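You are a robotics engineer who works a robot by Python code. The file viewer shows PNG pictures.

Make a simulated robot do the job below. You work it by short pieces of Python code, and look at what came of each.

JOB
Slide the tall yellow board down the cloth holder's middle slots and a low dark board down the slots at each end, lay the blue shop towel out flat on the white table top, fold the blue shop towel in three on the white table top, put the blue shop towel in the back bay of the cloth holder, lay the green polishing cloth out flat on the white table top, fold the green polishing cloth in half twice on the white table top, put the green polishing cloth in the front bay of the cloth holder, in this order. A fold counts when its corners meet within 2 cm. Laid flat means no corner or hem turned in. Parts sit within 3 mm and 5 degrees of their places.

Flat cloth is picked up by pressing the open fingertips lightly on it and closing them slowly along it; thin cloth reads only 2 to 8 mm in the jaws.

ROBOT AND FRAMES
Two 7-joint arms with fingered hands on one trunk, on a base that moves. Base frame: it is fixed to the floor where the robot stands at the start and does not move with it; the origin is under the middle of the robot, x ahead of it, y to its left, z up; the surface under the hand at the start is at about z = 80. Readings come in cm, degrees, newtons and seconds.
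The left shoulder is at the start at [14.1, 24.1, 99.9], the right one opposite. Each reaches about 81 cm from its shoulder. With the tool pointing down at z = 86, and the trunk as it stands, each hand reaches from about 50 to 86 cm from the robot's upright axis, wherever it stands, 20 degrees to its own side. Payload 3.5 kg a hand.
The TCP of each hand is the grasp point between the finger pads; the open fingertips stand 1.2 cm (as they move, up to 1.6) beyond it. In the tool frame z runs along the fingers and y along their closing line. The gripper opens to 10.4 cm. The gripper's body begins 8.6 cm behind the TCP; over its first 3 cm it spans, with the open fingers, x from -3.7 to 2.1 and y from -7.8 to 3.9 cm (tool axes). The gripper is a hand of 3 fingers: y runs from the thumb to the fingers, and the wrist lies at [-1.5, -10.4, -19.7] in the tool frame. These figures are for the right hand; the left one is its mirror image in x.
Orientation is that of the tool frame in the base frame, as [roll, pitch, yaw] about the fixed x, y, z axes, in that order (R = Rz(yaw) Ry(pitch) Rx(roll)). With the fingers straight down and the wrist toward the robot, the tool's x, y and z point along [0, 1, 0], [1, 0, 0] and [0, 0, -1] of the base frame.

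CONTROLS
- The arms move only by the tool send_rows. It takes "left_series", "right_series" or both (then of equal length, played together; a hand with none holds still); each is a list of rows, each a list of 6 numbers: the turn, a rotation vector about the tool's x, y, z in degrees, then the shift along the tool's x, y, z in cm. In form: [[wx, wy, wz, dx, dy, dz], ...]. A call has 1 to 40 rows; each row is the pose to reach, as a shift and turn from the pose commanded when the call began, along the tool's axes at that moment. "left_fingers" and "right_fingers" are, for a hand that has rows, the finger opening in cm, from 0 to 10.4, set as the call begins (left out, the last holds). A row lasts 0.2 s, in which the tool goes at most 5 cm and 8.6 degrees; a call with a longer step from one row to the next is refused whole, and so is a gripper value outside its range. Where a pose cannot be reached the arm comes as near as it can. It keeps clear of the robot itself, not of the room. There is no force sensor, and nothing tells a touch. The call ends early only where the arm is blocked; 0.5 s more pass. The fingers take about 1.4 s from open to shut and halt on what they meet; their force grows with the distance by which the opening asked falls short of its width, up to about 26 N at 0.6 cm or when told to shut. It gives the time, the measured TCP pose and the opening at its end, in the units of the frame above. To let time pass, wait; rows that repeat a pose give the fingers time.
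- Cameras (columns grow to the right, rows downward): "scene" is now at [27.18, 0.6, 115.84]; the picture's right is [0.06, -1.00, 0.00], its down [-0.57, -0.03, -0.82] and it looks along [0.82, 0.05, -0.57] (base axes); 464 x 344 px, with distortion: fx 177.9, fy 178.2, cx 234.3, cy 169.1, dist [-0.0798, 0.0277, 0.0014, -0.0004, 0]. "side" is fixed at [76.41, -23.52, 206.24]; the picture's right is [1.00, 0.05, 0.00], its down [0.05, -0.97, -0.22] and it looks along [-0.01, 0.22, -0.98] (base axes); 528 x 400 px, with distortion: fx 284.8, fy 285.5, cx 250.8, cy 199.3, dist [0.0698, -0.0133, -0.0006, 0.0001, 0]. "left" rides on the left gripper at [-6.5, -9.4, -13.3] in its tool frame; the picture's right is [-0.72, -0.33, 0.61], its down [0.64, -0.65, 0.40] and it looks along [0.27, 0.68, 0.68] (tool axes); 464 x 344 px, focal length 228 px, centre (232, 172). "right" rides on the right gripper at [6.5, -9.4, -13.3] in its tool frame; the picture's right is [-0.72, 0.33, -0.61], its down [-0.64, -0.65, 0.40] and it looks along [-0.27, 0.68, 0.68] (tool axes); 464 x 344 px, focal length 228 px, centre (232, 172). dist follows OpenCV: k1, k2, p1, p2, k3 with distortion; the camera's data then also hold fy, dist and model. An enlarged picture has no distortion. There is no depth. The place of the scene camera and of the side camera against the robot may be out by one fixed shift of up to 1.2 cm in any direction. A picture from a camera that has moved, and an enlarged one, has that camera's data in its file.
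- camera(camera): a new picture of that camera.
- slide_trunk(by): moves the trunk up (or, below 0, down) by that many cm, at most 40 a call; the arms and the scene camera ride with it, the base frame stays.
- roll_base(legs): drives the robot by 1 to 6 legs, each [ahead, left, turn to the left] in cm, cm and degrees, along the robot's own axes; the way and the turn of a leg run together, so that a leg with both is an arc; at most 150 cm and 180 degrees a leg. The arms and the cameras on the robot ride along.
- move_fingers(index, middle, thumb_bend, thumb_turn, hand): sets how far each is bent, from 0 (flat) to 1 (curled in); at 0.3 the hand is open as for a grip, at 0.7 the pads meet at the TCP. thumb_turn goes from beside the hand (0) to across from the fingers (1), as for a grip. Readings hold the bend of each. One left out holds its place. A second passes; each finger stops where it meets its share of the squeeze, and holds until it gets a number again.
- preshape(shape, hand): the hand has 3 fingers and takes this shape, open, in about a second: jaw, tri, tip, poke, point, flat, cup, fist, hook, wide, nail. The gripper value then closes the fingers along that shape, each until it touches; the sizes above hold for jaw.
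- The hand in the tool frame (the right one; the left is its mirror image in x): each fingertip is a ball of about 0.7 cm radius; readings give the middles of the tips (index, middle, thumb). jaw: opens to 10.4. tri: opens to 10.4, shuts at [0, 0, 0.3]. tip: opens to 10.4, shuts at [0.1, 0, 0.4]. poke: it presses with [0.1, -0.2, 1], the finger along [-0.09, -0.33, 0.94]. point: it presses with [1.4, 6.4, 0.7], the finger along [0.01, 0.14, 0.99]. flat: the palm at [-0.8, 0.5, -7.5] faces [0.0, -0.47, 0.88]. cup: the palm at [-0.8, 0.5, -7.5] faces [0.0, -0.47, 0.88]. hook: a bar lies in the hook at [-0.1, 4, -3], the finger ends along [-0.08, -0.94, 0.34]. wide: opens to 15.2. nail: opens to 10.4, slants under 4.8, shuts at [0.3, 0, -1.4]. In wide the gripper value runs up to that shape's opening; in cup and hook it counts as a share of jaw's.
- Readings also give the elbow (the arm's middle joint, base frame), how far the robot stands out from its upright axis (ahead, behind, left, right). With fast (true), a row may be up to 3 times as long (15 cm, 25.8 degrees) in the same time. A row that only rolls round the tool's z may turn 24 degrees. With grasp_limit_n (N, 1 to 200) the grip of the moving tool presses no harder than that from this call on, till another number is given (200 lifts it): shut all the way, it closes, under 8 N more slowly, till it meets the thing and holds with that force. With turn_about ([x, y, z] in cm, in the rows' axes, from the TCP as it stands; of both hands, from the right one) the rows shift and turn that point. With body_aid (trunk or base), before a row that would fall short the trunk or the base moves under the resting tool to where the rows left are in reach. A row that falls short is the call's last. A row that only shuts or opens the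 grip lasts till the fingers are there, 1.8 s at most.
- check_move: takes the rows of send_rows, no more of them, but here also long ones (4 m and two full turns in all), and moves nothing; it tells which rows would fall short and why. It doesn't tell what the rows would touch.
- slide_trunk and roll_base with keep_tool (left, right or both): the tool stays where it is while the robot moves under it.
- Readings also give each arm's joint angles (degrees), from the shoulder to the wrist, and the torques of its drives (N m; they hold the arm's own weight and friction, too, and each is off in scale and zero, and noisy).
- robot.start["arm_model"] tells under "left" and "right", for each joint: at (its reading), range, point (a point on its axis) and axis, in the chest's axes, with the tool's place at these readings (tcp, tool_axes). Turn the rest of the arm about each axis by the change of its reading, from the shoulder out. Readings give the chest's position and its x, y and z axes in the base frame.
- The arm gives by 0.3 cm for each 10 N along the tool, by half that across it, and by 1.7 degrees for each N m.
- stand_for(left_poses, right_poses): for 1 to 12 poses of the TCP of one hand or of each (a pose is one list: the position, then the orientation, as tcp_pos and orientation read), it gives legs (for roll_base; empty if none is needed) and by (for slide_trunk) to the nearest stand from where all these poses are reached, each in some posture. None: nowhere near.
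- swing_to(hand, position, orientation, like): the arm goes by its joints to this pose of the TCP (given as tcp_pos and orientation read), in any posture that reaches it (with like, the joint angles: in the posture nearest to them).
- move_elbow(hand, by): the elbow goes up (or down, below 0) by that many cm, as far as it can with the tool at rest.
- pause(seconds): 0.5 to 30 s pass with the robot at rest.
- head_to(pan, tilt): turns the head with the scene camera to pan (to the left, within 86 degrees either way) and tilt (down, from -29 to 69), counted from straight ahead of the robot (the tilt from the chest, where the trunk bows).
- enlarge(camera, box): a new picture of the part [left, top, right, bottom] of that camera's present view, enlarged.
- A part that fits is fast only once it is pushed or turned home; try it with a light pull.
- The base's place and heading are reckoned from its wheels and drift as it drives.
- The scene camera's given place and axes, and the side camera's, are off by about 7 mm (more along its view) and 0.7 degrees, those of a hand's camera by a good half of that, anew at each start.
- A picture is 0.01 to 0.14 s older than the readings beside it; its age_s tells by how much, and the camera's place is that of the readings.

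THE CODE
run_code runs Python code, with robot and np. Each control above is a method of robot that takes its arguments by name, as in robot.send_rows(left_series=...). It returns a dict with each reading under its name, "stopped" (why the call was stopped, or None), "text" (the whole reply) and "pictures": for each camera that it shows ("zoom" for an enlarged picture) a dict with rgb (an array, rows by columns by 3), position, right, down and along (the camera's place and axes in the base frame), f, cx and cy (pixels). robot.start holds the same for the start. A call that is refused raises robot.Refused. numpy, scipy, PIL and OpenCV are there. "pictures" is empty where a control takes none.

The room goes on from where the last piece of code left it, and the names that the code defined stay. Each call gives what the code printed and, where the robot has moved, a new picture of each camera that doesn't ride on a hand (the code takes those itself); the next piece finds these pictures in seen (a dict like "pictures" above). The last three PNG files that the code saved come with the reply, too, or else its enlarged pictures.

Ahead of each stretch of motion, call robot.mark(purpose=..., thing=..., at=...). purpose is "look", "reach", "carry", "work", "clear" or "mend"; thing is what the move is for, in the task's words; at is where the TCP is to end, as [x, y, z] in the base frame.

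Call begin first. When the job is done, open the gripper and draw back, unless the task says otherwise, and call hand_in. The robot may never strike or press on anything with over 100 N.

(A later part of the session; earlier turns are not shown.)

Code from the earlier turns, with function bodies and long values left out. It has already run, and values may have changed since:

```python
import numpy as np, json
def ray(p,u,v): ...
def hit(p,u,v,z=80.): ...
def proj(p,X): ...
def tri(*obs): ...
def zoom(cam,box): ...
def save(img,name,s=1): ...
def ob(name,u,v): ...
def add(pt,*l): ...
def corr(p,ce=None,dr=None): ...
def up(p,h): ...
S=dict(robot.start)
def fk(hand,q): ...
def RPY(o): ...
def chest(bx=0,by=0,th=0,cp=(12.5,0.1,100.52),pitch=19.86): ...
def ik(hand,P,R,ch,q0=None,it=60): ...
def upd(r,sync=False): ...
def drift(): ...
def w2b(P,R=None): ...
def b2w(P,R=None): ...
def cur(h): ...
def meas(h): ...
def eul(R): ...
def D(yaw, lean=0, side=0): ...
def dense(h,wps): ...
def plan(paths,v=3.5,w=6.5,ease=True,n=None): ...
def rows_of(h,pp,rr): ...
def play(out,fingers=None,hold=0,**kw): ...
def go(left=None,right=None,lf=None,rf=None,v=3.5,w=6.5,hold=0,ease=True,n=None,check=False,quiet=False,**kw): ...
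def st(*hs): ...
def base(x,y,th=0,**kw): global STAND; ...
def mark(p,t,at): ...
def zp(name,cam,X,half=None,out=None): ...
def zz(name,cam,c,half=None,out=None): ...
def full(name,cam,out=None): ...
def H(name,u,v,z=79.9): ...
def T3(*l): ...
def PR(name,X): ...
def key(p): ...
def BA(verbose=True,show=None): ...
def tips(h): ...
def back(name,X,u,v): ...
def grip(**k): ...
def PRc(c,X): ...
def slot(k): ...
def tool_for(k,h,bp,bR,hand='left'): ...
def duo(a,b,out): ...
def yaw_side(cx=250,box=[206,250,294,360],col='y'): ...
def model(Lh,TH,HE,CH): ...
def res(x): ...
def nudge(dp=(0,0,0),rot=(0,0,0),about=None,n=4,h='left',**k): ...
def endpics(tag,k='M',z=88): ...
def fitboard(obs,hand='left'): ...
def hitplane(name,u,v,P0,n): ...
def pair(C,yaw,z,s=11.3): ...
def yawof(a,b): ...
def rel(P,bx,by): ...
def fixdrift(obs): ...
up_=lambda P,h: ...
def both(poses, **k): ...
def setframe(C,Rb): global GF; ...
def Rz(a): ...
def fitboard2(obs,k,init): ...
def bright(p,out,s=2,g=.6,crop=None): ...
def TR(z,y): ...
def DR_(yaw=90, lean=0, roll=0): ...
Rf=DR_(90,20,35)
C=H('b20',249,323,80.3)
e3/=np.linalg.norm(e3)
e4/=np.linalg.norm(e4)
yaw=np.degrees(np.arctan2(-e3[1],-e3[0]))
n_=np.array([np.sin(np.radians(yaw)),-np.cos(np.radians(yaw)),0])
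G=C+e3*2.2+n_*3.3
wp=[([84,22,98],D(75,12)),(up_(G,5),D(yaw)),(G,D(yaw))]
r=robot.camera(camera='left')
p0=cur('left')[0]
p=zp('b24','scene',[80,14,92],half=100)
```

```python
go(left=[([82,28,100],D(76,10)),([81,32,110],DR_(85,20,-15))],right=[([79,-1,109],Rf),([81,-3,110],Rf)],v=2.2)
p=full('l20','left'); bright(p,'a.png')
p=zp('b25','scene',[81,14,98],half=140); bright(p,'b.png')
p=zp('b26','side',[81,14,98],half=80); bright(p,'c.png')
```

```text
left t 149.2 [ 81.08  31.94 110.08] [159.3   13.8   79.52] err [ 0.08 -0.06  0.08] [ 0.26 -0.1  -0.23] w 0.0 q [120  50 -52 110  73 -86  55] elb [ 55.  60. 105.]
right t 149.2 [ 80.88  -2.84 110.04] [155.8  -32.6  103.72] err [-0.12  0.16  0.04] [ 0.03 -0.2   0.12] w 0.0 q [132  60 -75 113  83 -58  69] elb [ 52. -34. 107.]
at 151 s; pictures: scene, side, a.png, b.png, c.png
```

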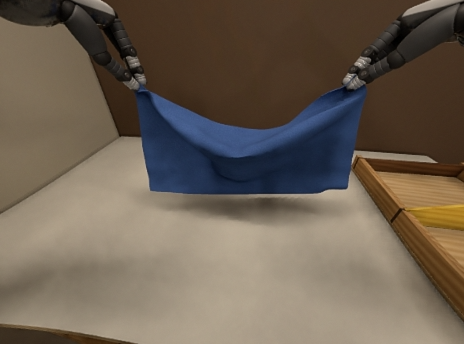

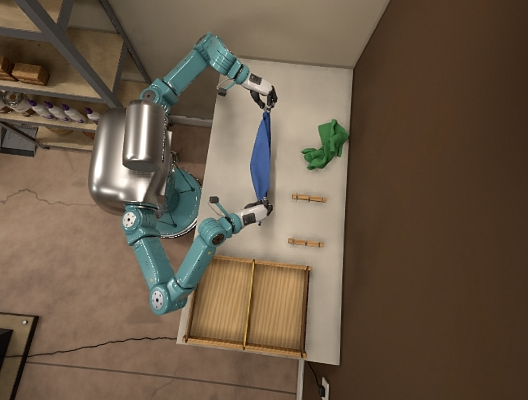

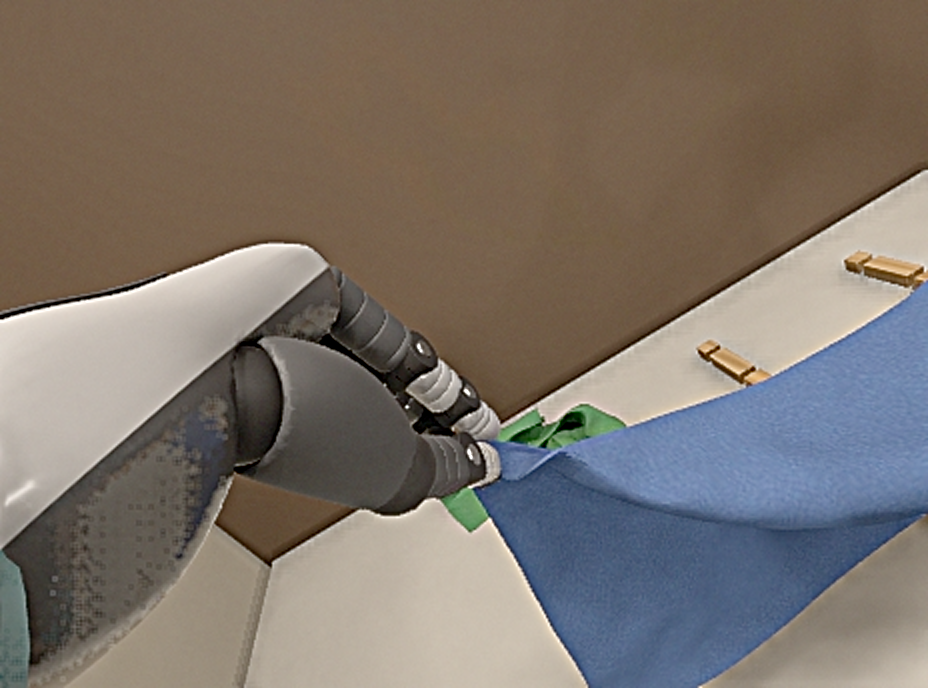

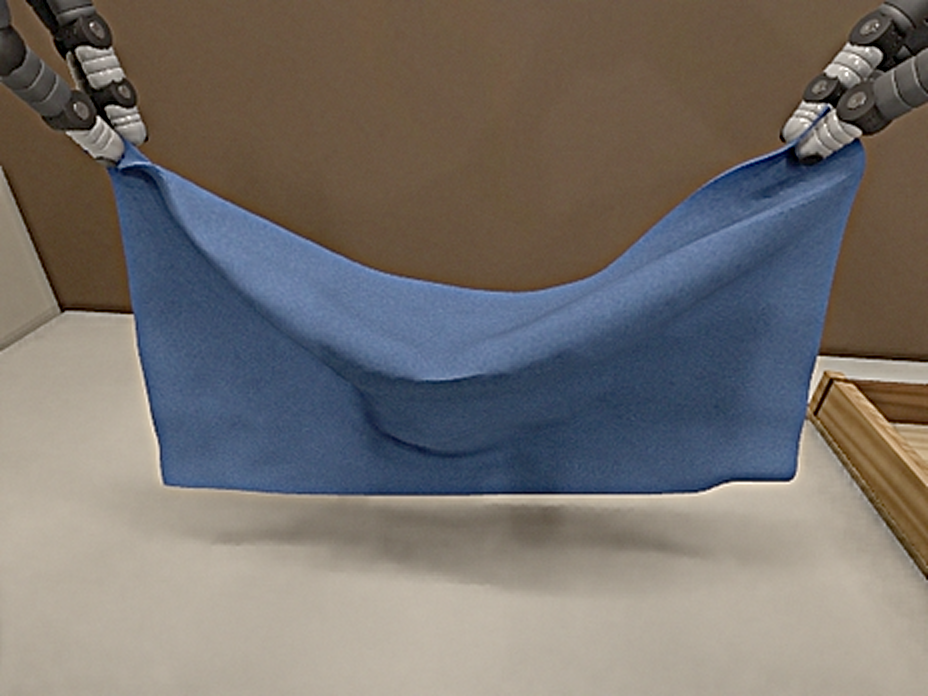

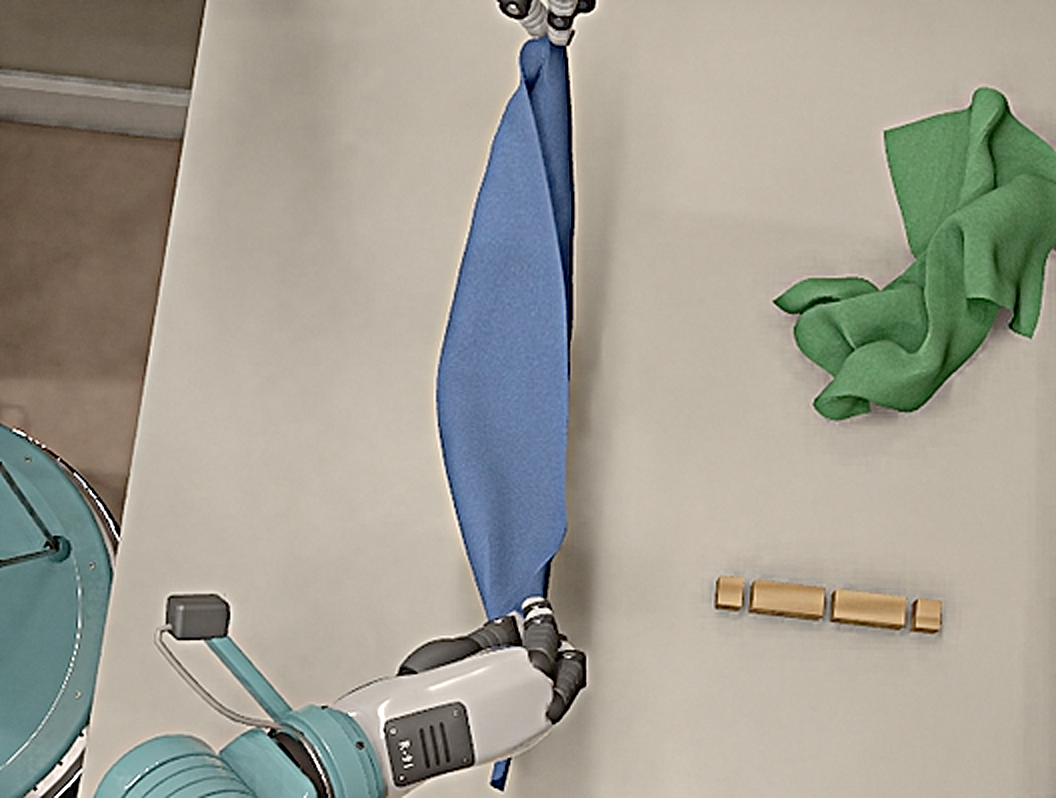

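```python
for u,v in[(163,484),(797,480),(108,168),(862,140),(500,293),(450,494)]: print(hitplane('b25',u,v,np.array([81,0,0]),np.array([1.,0,0])))
# reach for side folds: left hand yaw, right hand yaw, rel. to base
def qshow(h,P,R,q0):
    q,e,el=ik(h,P,R,chest(0,0),q0=q0,it=120); return '%s e%.1f %s elb%s'%(h[0],e,q.round().astype(int).tolist(),el.round())
qL=[107,40,-68,110,66,-81,44]; qR=[125,30,-95,110,66,-84,88]
for y in(18,8,0,-8,-16):
    print(y,'far L',qshow('left',[76,y,82],D(0),qL),'| near R',qshow('right',[54,y,82],D(180),qR))
    print(y,'near L',qshow('left',[54,y,82],D(0),qL),'| far R',qshow('right',[76,y,82],D(180),qR))
```

```text
[81.   36.22 85.97]
[81.   -9.52 88.9 ]
[ 81.    32.84 108.36]
[ 81.    -4.68 110.1 ]
[ 81.    11.85 101.98]
[81.   14.38 86.2 ]
18 far L l e4.0 [111, 5, -65, 3, 101, -90, -91] elb[ 44.  28. 100.] | near R r e0.0 [110, -6, -87, 66, 102, -58, -22] elb[ 44. -18. 100.]
18 near L l e0.0 [94, 51, -64, 101, 107, -77, -43] elb[35. 46. 95.] | far R r e11.0 [107, -23, -71, 2, 103, -66, -67] elb[ 43. -13.  98.]
8 far L l e4.2 [107, 3, -66, 20, 101, -83, -75] elb[ 44.  20. 101.] | near R r e0.0 [112, 13, -89, 86, 104, -57, -21] elb[ 44. -28. 101.]
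8 near L l e0.0 [96, 37, -68, 100, 100, -73, -30] elb[39. 40. 95.] | far R r e7.2 [108, -11, -75, 17, 107, -71, -66] elb[ 42. -12. 101.]
0 far L l e5.3 [107, -5, -64, 17, 98, -78, -71] elb[ 43.  16. 101.] | near R r e0.0 [112, 27, -89, 95, 108, -57, -26] elb[ 42. -35. 101.]
0 near L l e0.0 [98, 25, -71, 95, 95, -71, -23] elb[43. 34. 95.] | far R r e4.9 [109, -1, -80, 23, 115, -73, -69] elb[ 44. -17. 100.]
-8 far L l e7.3 [109, -18, -63, 4, 97, -73, -72] elb[43. 16. 99.] | near R r e0.0 [112, 40, -90, 101, 112, -60, -35] elb[ 39. -41. 101.]
-8 near L l e0.0 [100, 11, -73, 85, 91, -69, -19] elb[44. 27. 96.] | far R r e4.1 [111, -4, -79, 3, 116, -84, -84] elb[ 45. -23. 100.]
-16 far L l e9.9 [106, -23, -64, 8, 96, -66, -66] elb[43. 13. 98.] | near R r e0.0 [112, 52, -90, 101, 117, -64, -46] elb[ 35. -46. 101.]
-16 near L l e0.0 [102, -4, -74, 70, 89, -67, -20] elb[44. 19. 96.] | far R r e3.8 [111, 7, -84, 10, 122, -86, -87] elb[ 44. -28. 100.]
at 151 s; pictures: none, as the robot has not moved
```

```python
for y in(17,8,0,-8,-15):
    print(y,'far L',qshow('left',[64,y,82],D(0),qL),'| near R',qshow('right',[45,y,82],D(180),qR))
    print(y,'near L',qshow('left',[45,y,82],D(0),qL),'| far R',qshow('right',[64,y,82],D(180),qR))
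bw=b2w([*S['robot x, y, heading'][:2],0])
def relp(x,y,z): return [bw[0]+x,bw[1]+y,z]
for nm,xl,xr in(('farL',64,45),('farR',45,64)):
    r=go(left=[(relp(xl,25,95),D(30)),(relp(xl,17,82),D(0)),(relp(xl,1,93),D(0)),(relp(xl,-14,83),D(0))],right=[(relp(xr,-10,95),D(150)),(relp(xr,17,82),D(180)),(relp(xr,1,93),D(180)),(relp(xr,-14,83),D(180))],check=True)
```

```text
17 far L l e0.0 [99, 34, -65, 68, 106, -84, -58] elb[41. 39. 96.] | near R r e0.0 [115, 1, -91, 92, 93, -51, 2] elb[ 44. -21. 102.]
17 near L l e0.0 [91, 62, -64, 124, 107, -71, -31] elb[30. 50. 96.] | far R r e7.8 [109, -22, -75, 17, 105, -70, -54] elb[ 41. -10. 101.]
8 far L l e0.0 [100, 24, -67, 67, 102, -79, -49] elb[43. 34. 96.] | near R r e0.0 [116, 17, -93, 108, 95, -50, 1] elb[ 44. -30. 103.]
8 near L l e0.0 [95, 46, -68, 123, 96, -69, -15] elb[37. 44. 95.] | far R r e0.0 [109, 0, -83, 47, 111, -68, -47] elb[ 45. -21. 100.]
0 far L l e0.0 [101, 12, -69, 61, 99, -76, -45] elb[44. 28. 96.] | near R r e0.0 [116, 33, -93, 118, 99, -51, -7] elb[ 41. -38. 103.]
0 near L l e0.0 [97, 30, -72, 118, 89, -68, -5] elb[41. 37. 95.] | far R r e0.0 [109, 14, -84, 61, 113, -68, -48] elb[ 44. -29. 100.]
-8 far L l e0.0 [104, -2, -69, 46, 97, -74, -46] elb[44. 20. 98.] | near R r e0.0 [116, 48, -94, 123, 106, -53, -19] elb[ 36. -45. 102.]
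-8 near L l e0.0 [99, 15, -75, 108, 84, -67, 0] elb[44. 30. 95.] | far R r e0.0 [109, 26, -85, 67, 116, -70, -53] elb[ 43. -35. 100.]
-15 far L l e0.3 [111, -23, -83, 13, 115, -71, -58] elb[ 41.  10. 101.] | near R r e0.0 [116, 61, -93, 124, 112, -58, -32] elb[ 31. -49. 102.]
-15 near L l e0.0 [101, 3, -77, 96, 81, -66, 2] elb[44. 23. 96.] | far R r e0.0 [109, 34, -85, 69, 119, -74, -59] elb[ 41. -39. 100.]
check 36 every row is in reach
left fingertips at the last pose, as now bent (base frame): [[84.5, 0.7, 82.6], [86.2, 0.9, 82.7], [85.2, 2.0, 82.7]]
right fingertips at the last pose, as now bent (base frame): [[65.4, 1.7, 82.7], [67.2, 1.3, 82.6], [66.0, 1.1, 82.8]]
check 36 right hand would fall short: row 21, 22, 23, 24 (row 21: joint 2 at its end (1 is at the shoulder); short by 0.3 cm and 0.0 degrees; another posture of the arm reaches the last pose; with body_aid the robot looks for a place from which the rows are in reach)
left fingertips at the last pose, as now bent (base frame): [[65.5, 0.4, 82.6], [67.2, 0.7, 82.7], [66.2, 1.8, 82.7]]
right fingertips at the last pose, as now bent (base frame): [[84.4, 1.9, 82.7], [86.2, 1.5, 82.6], [85.0, 1.3, 82.8]]
at 151 s; pictures: scene, side
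```

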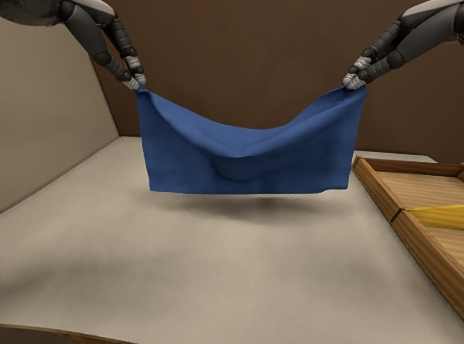

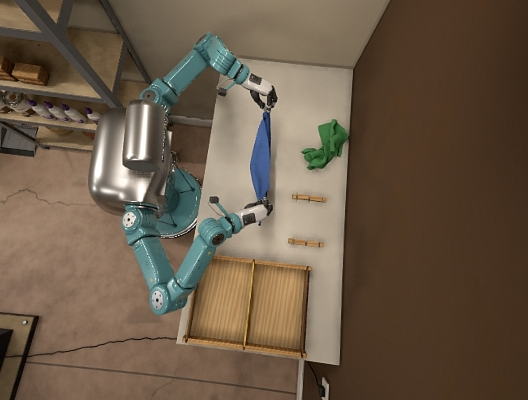

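```python
yl,yr=33.0,-9.5
xs=[(87,109.5),(90,106.5),(88,103),(81,96.5),(72,89),(65,83.6),(63.3,82.2)]
n=len(xs)
wl=[([x,yl,z],DR_(85-35*i/(n-1),20*(1-i/(n-1)),-15)) for i,(x,z) in enumerate(xs)]
wr=[([x+.8,yr,z+(0 if i<n-1 else .2)],DR_(90+30*i/(n-1),20*(1-i/(n-1)),35-8*i/(n-1))) for i,(x,z) in enumerate(xs)]
r=go(left=wl,right=wr,check=True,v=2.2)
if 'every row' in r['text']:
    mark('work','blue shop towel',wl[-1][0])
    go(left=wl,right=wr,v=2.2)
    p=zp('b27','scene',[75,12,81],half=170); bright(p,'a.png')
    p=zp('b28','side',[75,12,81],half=80); bright(p,'b.png')
    p=full('l21','left'); bright(p,'c.png')
```

```text
check 28 every row is in reach
left fingertips at the last pose, as now bent (base frame): [[62.1, 33.6, 82.0], [63.0, 35.0, 81.6], [61.6, 35.0, 81.9]]
right fingertips at the last pose, as now bent (base frame): [[63.6, -6.8, 82.4], [64.0, -8.4, 81.5], [63.4, -7.6, 82.2]]
left t 157.2 [63.35 32.74 82.45] [179.4   15.1   49.92] err [ 0.05 -0.26  0.25] [-0.45 -0.38  0.07] w 0.0 q [ 78  82 -54 142  90 -56  24] elb [41. 68. 98.]
right t 157.2 [64.2  -9.35 82.44] [179.7  -27.5  119.92] err [0.1  0.15 0.04] [ 0.57  0.02 -0.22] w 0.0 q [ 96  91 -79 136 105 -46  17] elb [ 38. -40. 100.]
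at 157 s; pictures: scene, side, a.png, b.png, c.png
```

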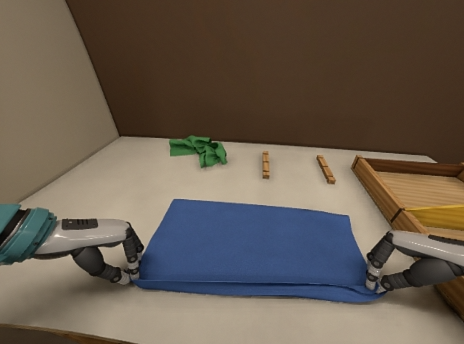

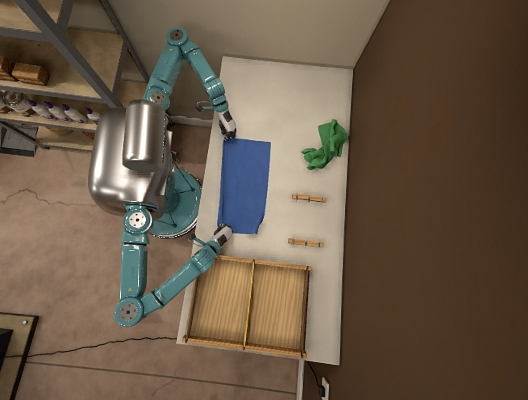

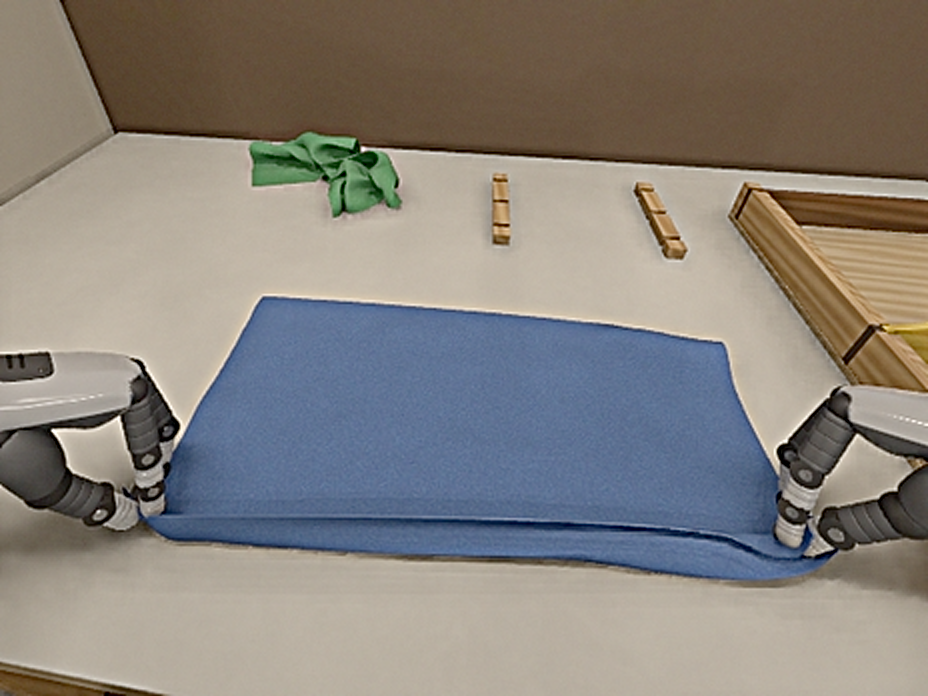

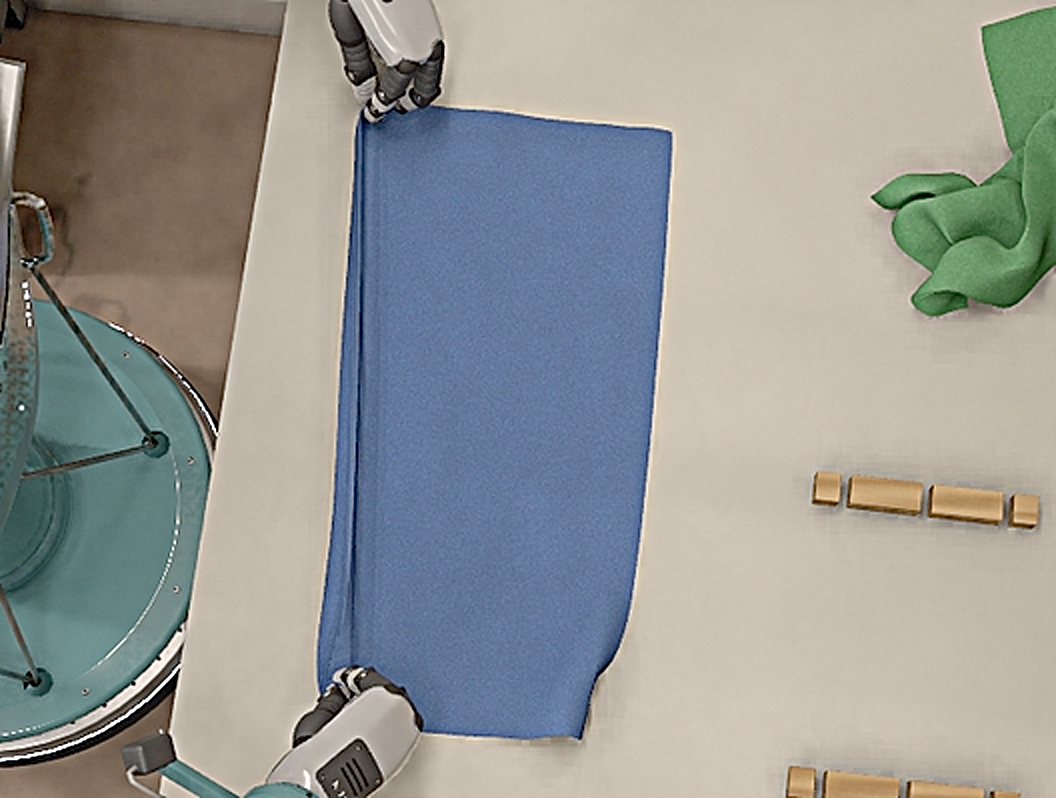

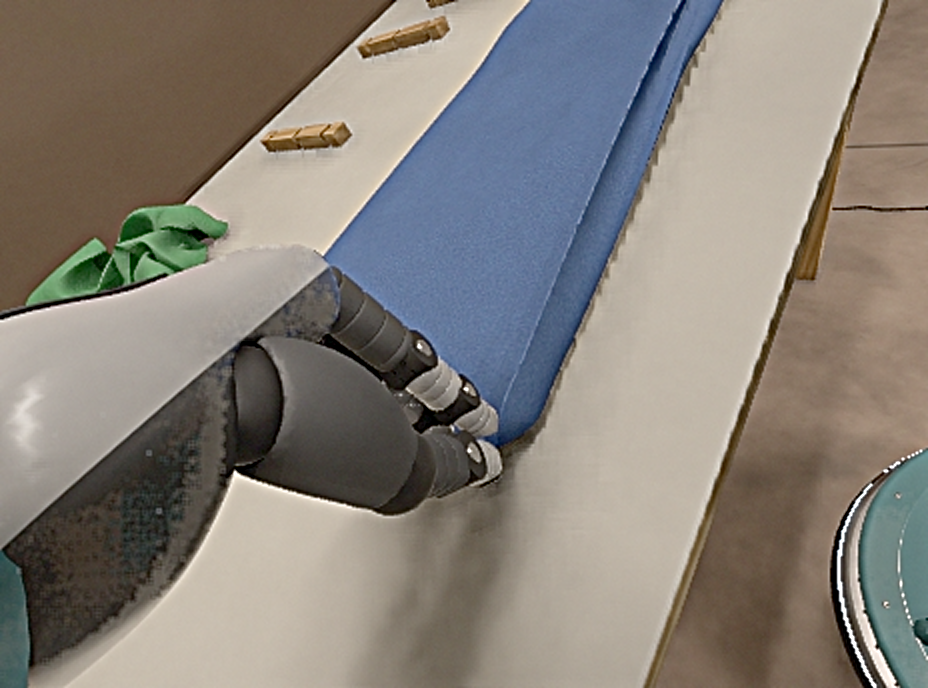

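```python
mark('work','blue shop towel',[58.8,33,82.3])
bw=b2w([*S['robot x, y, heading'][:2],0])
base(bw[0]-4.5,bw[1],S['robot x, y, heading'][2]); st()
p=zp('b29','scene',[73,12,81],half=170); bright(p,'a.png')
p=zp('b30','side',[73,12,81],half=80); bright(p,'b.png')
p=zp('b31','scene',[80,-9,80]); bright(p,'c.png')
```

```text
base [16.84, 14.24, 0.8] chest [28.84, 14.39, 100.79]
left t 158.4 [58.86 32.75 82.47] [179.6   15.2   50.22] err [0. 0. 0.] [0. 0. 0.] w 0.0 q [ 78  81 -54 142  90 -56  24] elb [37. 68. 98.]
right t 158.4 [59.82 -9.29 82.37] [179.7  -27.4  119.82] err [0. 0. 0.] [0. 0. 0.] w 0.0 q [ 96  91 -79 135 105 -46  17] elb [ 33. -40. 100.]
at 158 s; pictures: scene, side, a.png, b.png, c.png
```

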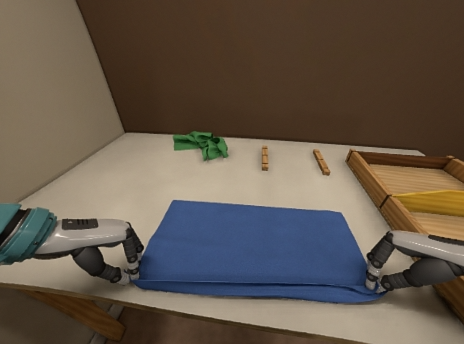

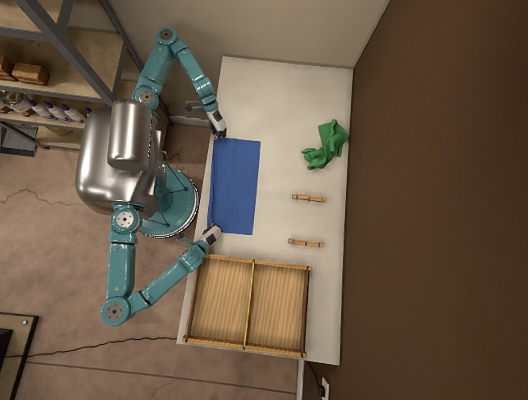

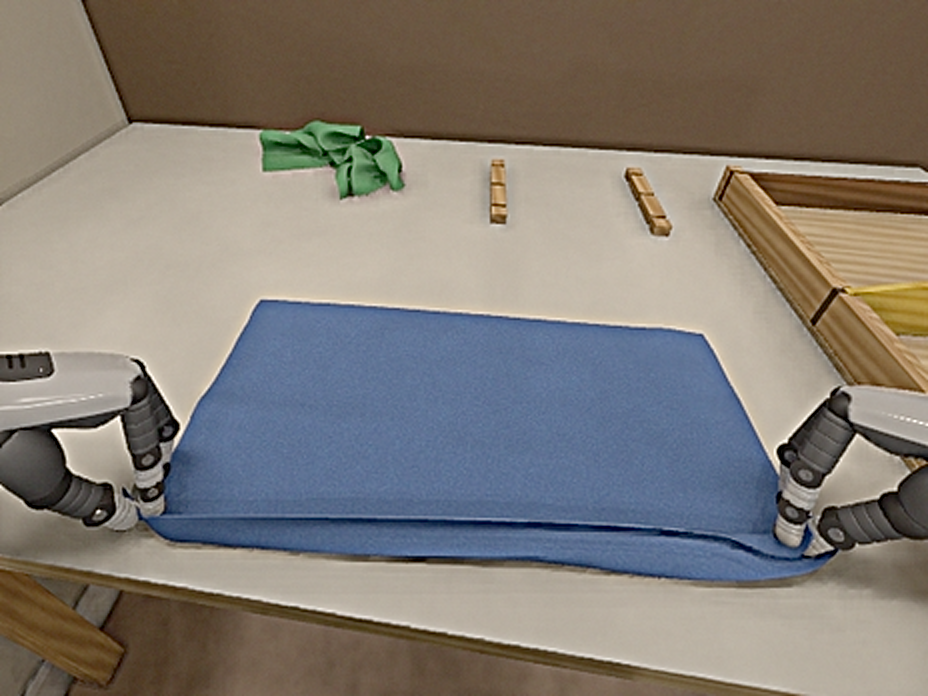

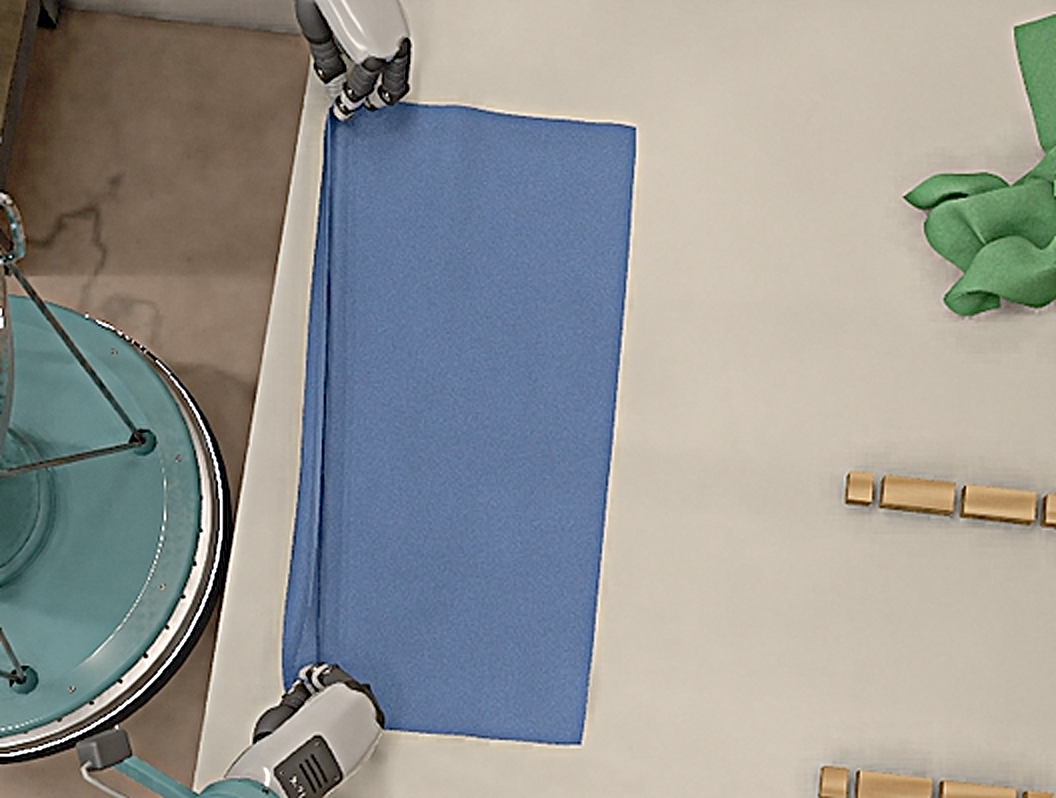

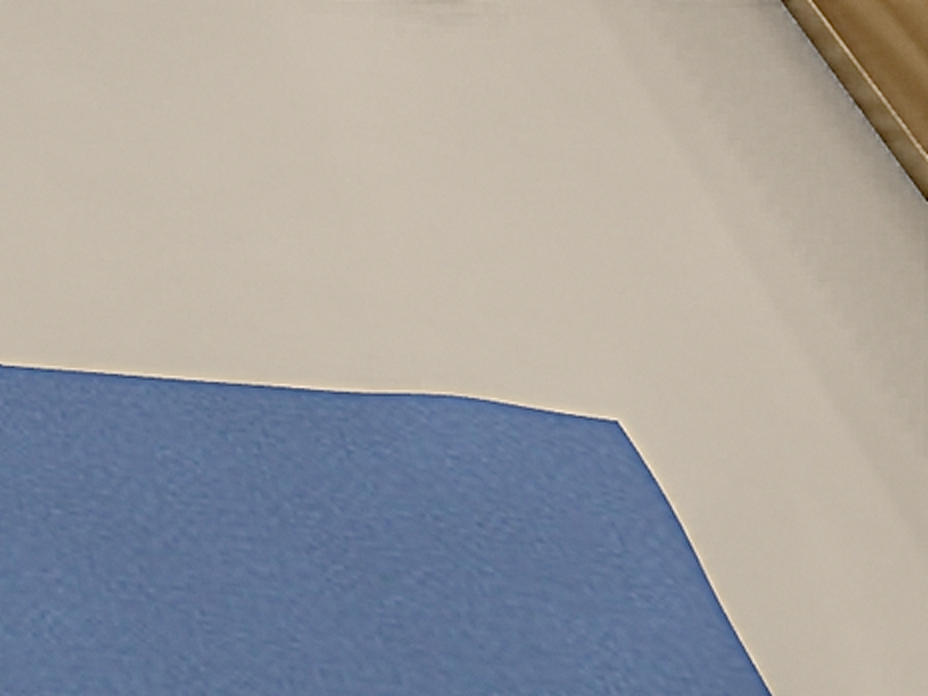

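```python
mark('clear','blue shop towel',[62,37,91])
pl,Rl=cur('left');pr,Rr=cur('right')
go(left=[(pl+[0,.3,.3],Rl)],right=[(pr+[0,-.3,.3],Rr)],lf=3.5,rf=3.5,n=3,quiet=True)
go(left=[(pl+[0,2,3],Rl),(pl+[4,3,9],D(45))],right=[(pr+[0,-2,3],Rr),(pr+[4,-3,9],D(125))],v=2.5)
p=zp('b32','scene',[68,12,81],half=170); bright(p,'a.png')
p=zp('b33','side',[70,12,81],half=80); bright(p,'b.png')
```

```text
left t 161.5 [63.1  35.73 91.34] [-179.7     0.1    44.72] err [ 0.24 -0.02 -0.13] [ 0.14  0.28 -0.28] w 3.61 q [ 93  71 -45 133  96 -80  17] elb [42. 67. 99.]
right t 161.5 [ 63.7  -12.25  91.49] [-179.8    -0.1   125.02] err [-0.12  0.04  0.12] [-0.03  0.22  0.02] w 3.65 q [109  79 -63 134  95 -75  22] elb [ 40. -38. 101.]
at 162 s; pictures: scene, side, a.png, b.png
```

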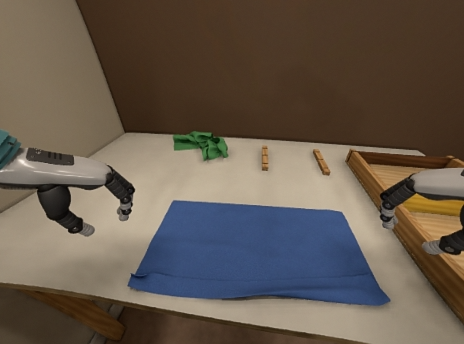

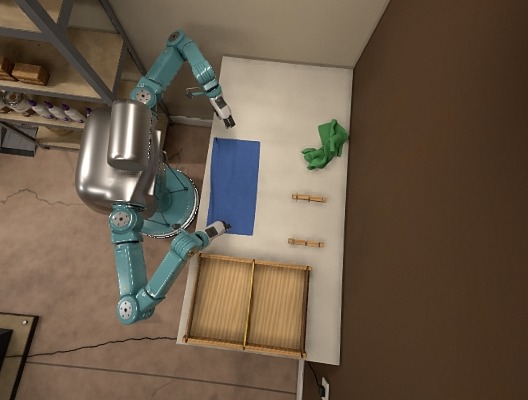

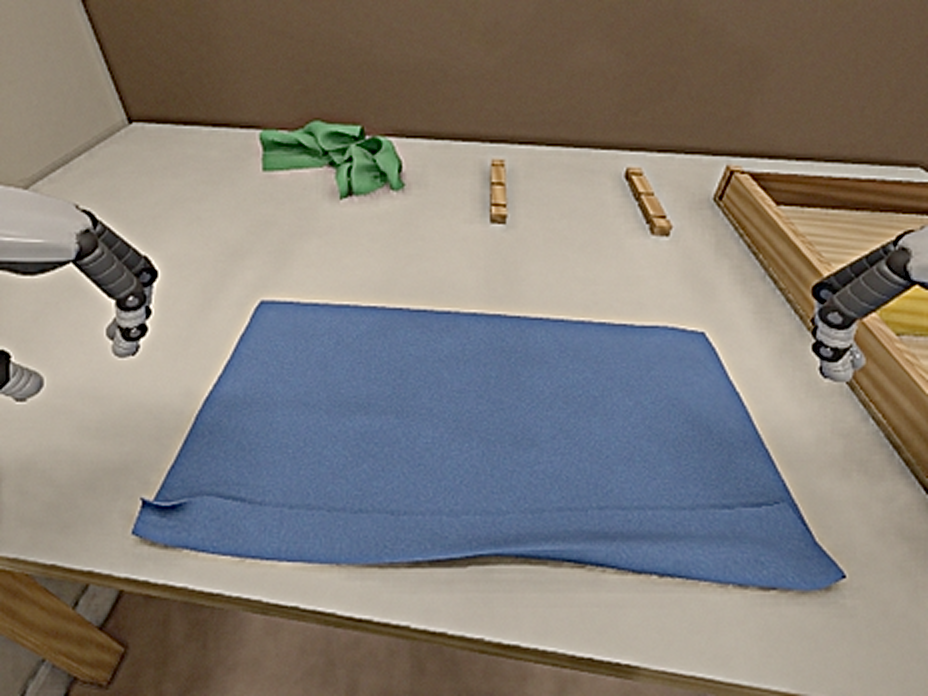

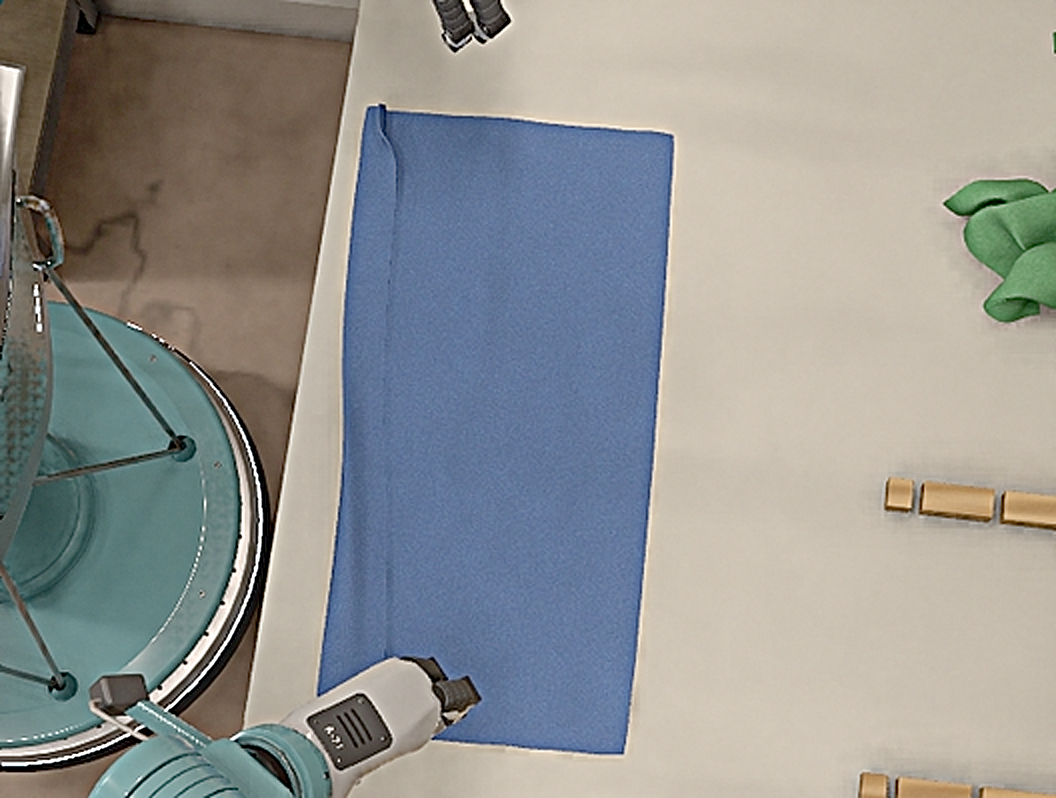

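```python
p=zp('b34','scene',[59,30,80.5],half=45); bright(p,'a.png')
p=zp('b35','scene',[59,-6,80.5],half=55); bright(p,'b.png')
p=zp('b36','side',[62,20,80.5]); bright(p,'c.png')
for u,v in[(368,107),(383,104),(398,165),(352,250),(390,260),(345,400),(388,400),(330,600),(386,600),(318,695),(673,135),(625,753)]: print(H('b33',u,v,80.5))
```

```text
[57.44 33.34 80.5 ]
[58.49 33.63 80.5 ]
[59.9  29.04 80.5 ]
[57.14 22.53 80.5 ]
[59.85 21.92 80.5 ]
[57.52 11.62 80.5 ]
[60.47 11.76 80.5 ]
[57.62 -2.35 80.5 ]
[61.37 -2.16 80.5 ]
[57.34 -8.77 80.5 ]
[79.24 32.29 80.5 ]
[ 77.87 -11.61  80.5 ]
at 162 s; pictures: a.png, b.png, c.png
```

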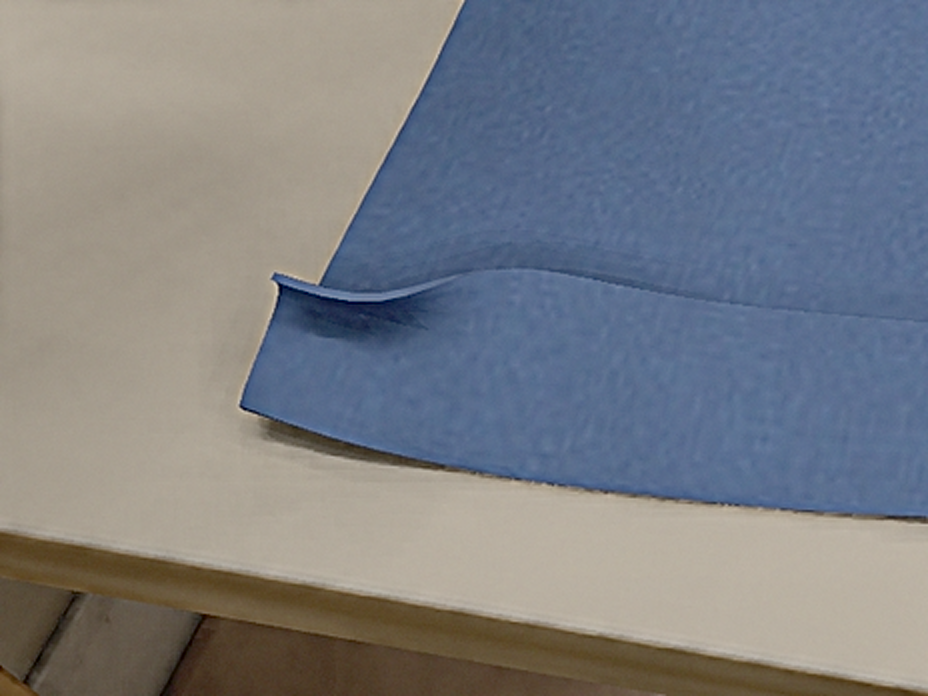

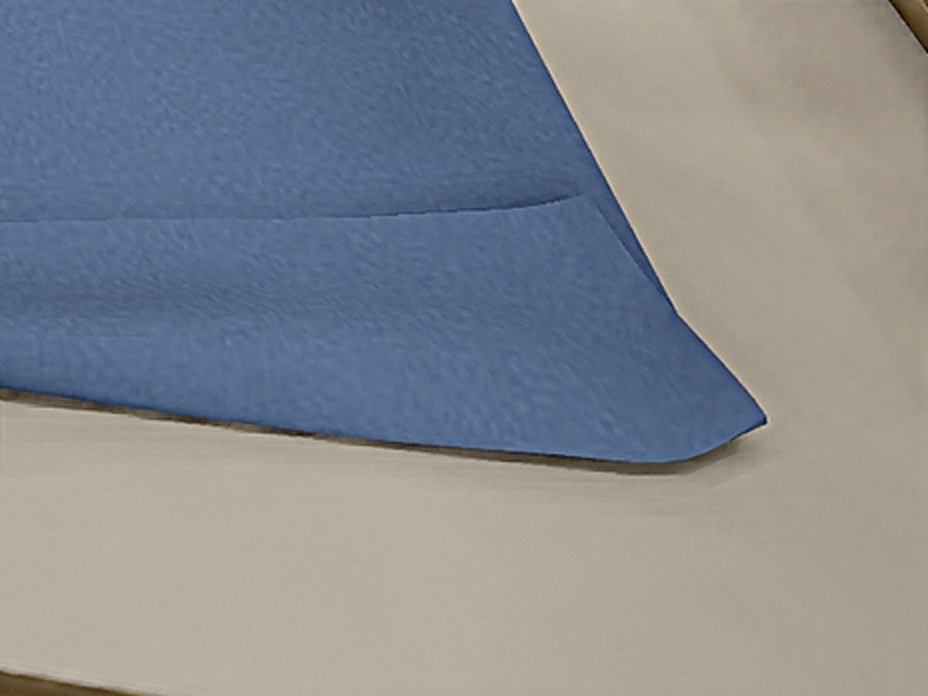

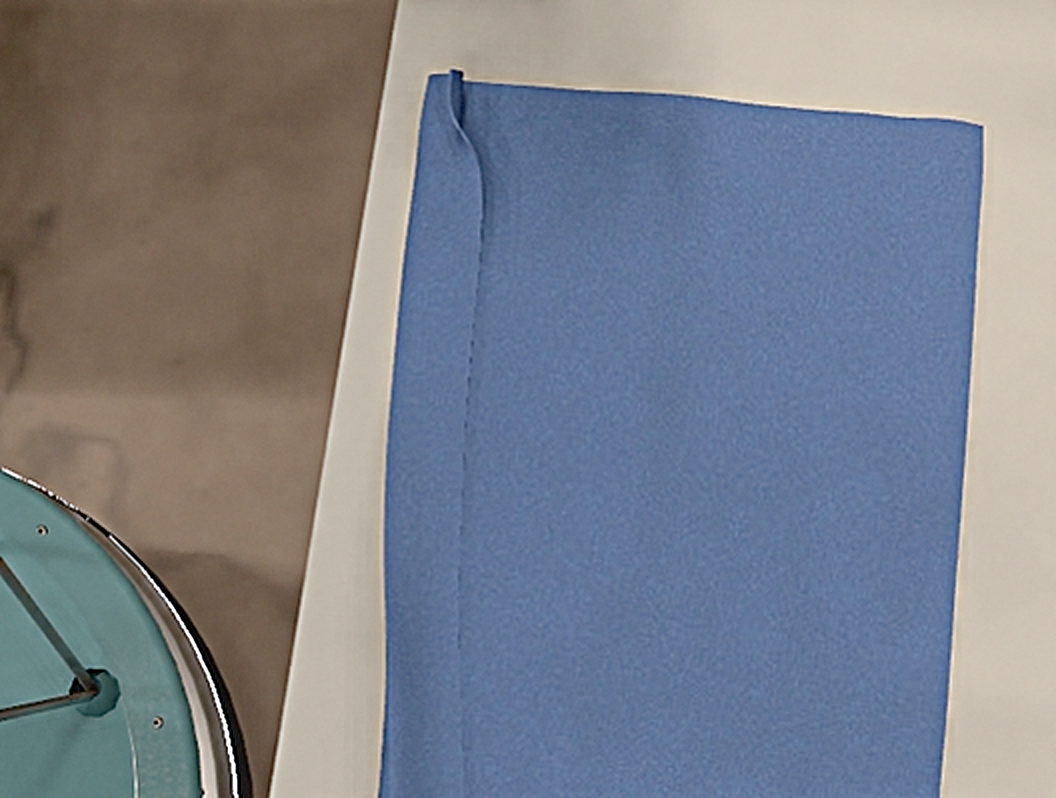

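```python
PL=np.array([73.6,23.5,81.1]);PRr=np.array([73.0,-2.5,81.1]); RL=D(62);RR=D(118)
wl=[(PL+[-2,3,6],D(58)),(up_(PL,2),RL),(PL,RL)];wr=[(PRr+[-2,-3,6],D(120)),(up_(PRr,2),RR),(PRr,RR)]
r=go(left=wl+[(PL+[-12,0,0],RL),(PL+[8,0,0],RL)],right=wr+[(PRr+[-12,0,0],RR),(PRr+[8,0,0],RR)],check=True)
if 'every row' in r['text']:
    mark('mend','blue shop towel',PL)
    go(left=wl,right=wr,v=2.5)
    mark('mend','blue shop towel',PL+[-12,0,0])
    go(left=[(PL+[-11.5,0,0],RL)],right=[(PRr+[-12,0,0],RR)],v=1.6)
    p=full('b37','scene'); bright(p,'a.png')
    p=zp('b38','side',[62,12,81],half=80); bright(p,'b.png')
    p=full('l22','left'); bright(p,'c.png')
```

```text
check 19 left hand would fall short: row 12 (row 12: joint 4 at its end (1 is at the shoulder); short by 0.6 cm and 0.0 degrees; another posture of the arm reaches the last pose; with body_aid the robot looks for a place from which the rows are in reach)
right hand would fall short: row 11, 12, 13 (row 11: joint 4 at its end (1 is at the shoulder); short by 2.1 cm and 0.0 degrees; another posture of the arm reaches the last pose; with body_aid the robot looks for a place from which the rows are in reach)
left fingertips at the last pose, as now bent (base frame): [[82.5, 23.7, 80.6], [83.4, 25.2, 80.6], [78.4, 26.6, 80.7]]
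right fingertips at the last pose, as now bent (base frame): [[82.1, 1.1, 80.8
at 162 s; pictures: scene, side
```

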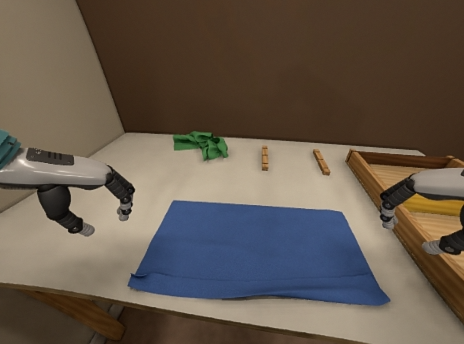

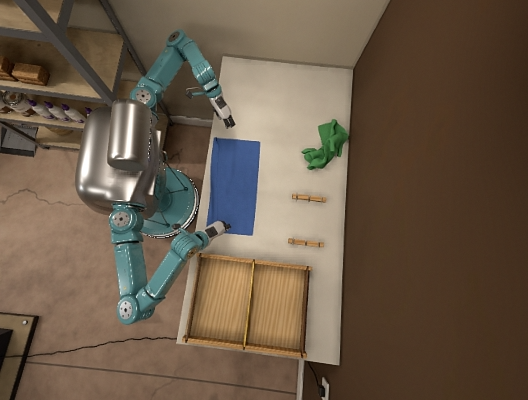

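```python
PL=np.array([74.2,24.5,81.1]);PRr=np.array([73.6,-2.0,81.1]); RL=D(42);RR=D(140)
wl=[(PL+[-2,3,6],D(43)),(up_(PL,2),RL),(PL,RL)];wr=[(PRr+[-2,-3,6],D(134)),(up_(PRr,2),RR),(PRr,RR)]
r=go(left=wl+[(PL+[-12,0,0],RL),(PL+[8,0,0],RL)],right=wr+[(PRr+[-12,0,0],RR),(PRr+[8,0,0],RR)],check=True)
if 'every row' in r['text']:
    mark('mend','blue shop towel',PL)
    go(left=wl,right=wr,v=2.5)
    mark('mend','blue shop towel',PL+[-12,0,0])
    go(left=[(PL+[-11.5,0,0],RL)],right=[(PRr+[-12,0,0],RR)],v=1.6)
    p=full('b37','scene'); bright(p,'a.png')
    p=zp('b38','side',[62,12,81],half=80); bright(p,'b.png')
    p=full('l22','left'); bright(p,'c.png')
```

```text
check 19 every row is in reach
left fingertips at the last pose, as now bent (base frame): [[82.4, 24.2, 80.6], [83.8, 25.3, 80.6], [79.5, 28.3, 80.7]]
right fingertips at the last pose, as now bent (base frame): [[81.9, 2.1, 80.8], [83.3, 1.1, 80.8], [79.2, -2.1, 80.9]]
left t 164.7 [74.16 24.32 81.31] [179.6   -0.2   42.12] err [-0.04 -0.18  0.21] [-0.16 -0.42  0.12] w 3.39 q [ 88  43 -61 113  69 -72  16] elb [53. 57. 92.]
right t 164.7 [73.43 -2.02 81.33] [179.9    0.   139.92] err [-0.17 -0.02  0.23] [ 0.08 -0.06 -0.08] w 3.65 q [ 98  53 -74 114  80 -62  11] elb [ 51. -32.  97.]
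left t 167.2 [62.95 24.42 81.2 ] [179.6   -0.1   41.62] err [ 0.25 -0.08  0.1 ] [-0.23 -0.34 -0.38] w 3.47 q [ 85  52 -61 139  66 -76  34] elb [50. 61. 93.]
right t 167.2 [61.48 -2.1  81.27] [-180.      0.1   139.92] err [-0.12 -0.1   0.17] [-0.06 -0.08 -0.08] w 3.63 q [ 96  65 -73 142  73 -64  29] elb [ 46. -36.  97.]
at 172 s; pictures: scene, side, a.png, b.png, c.png
```

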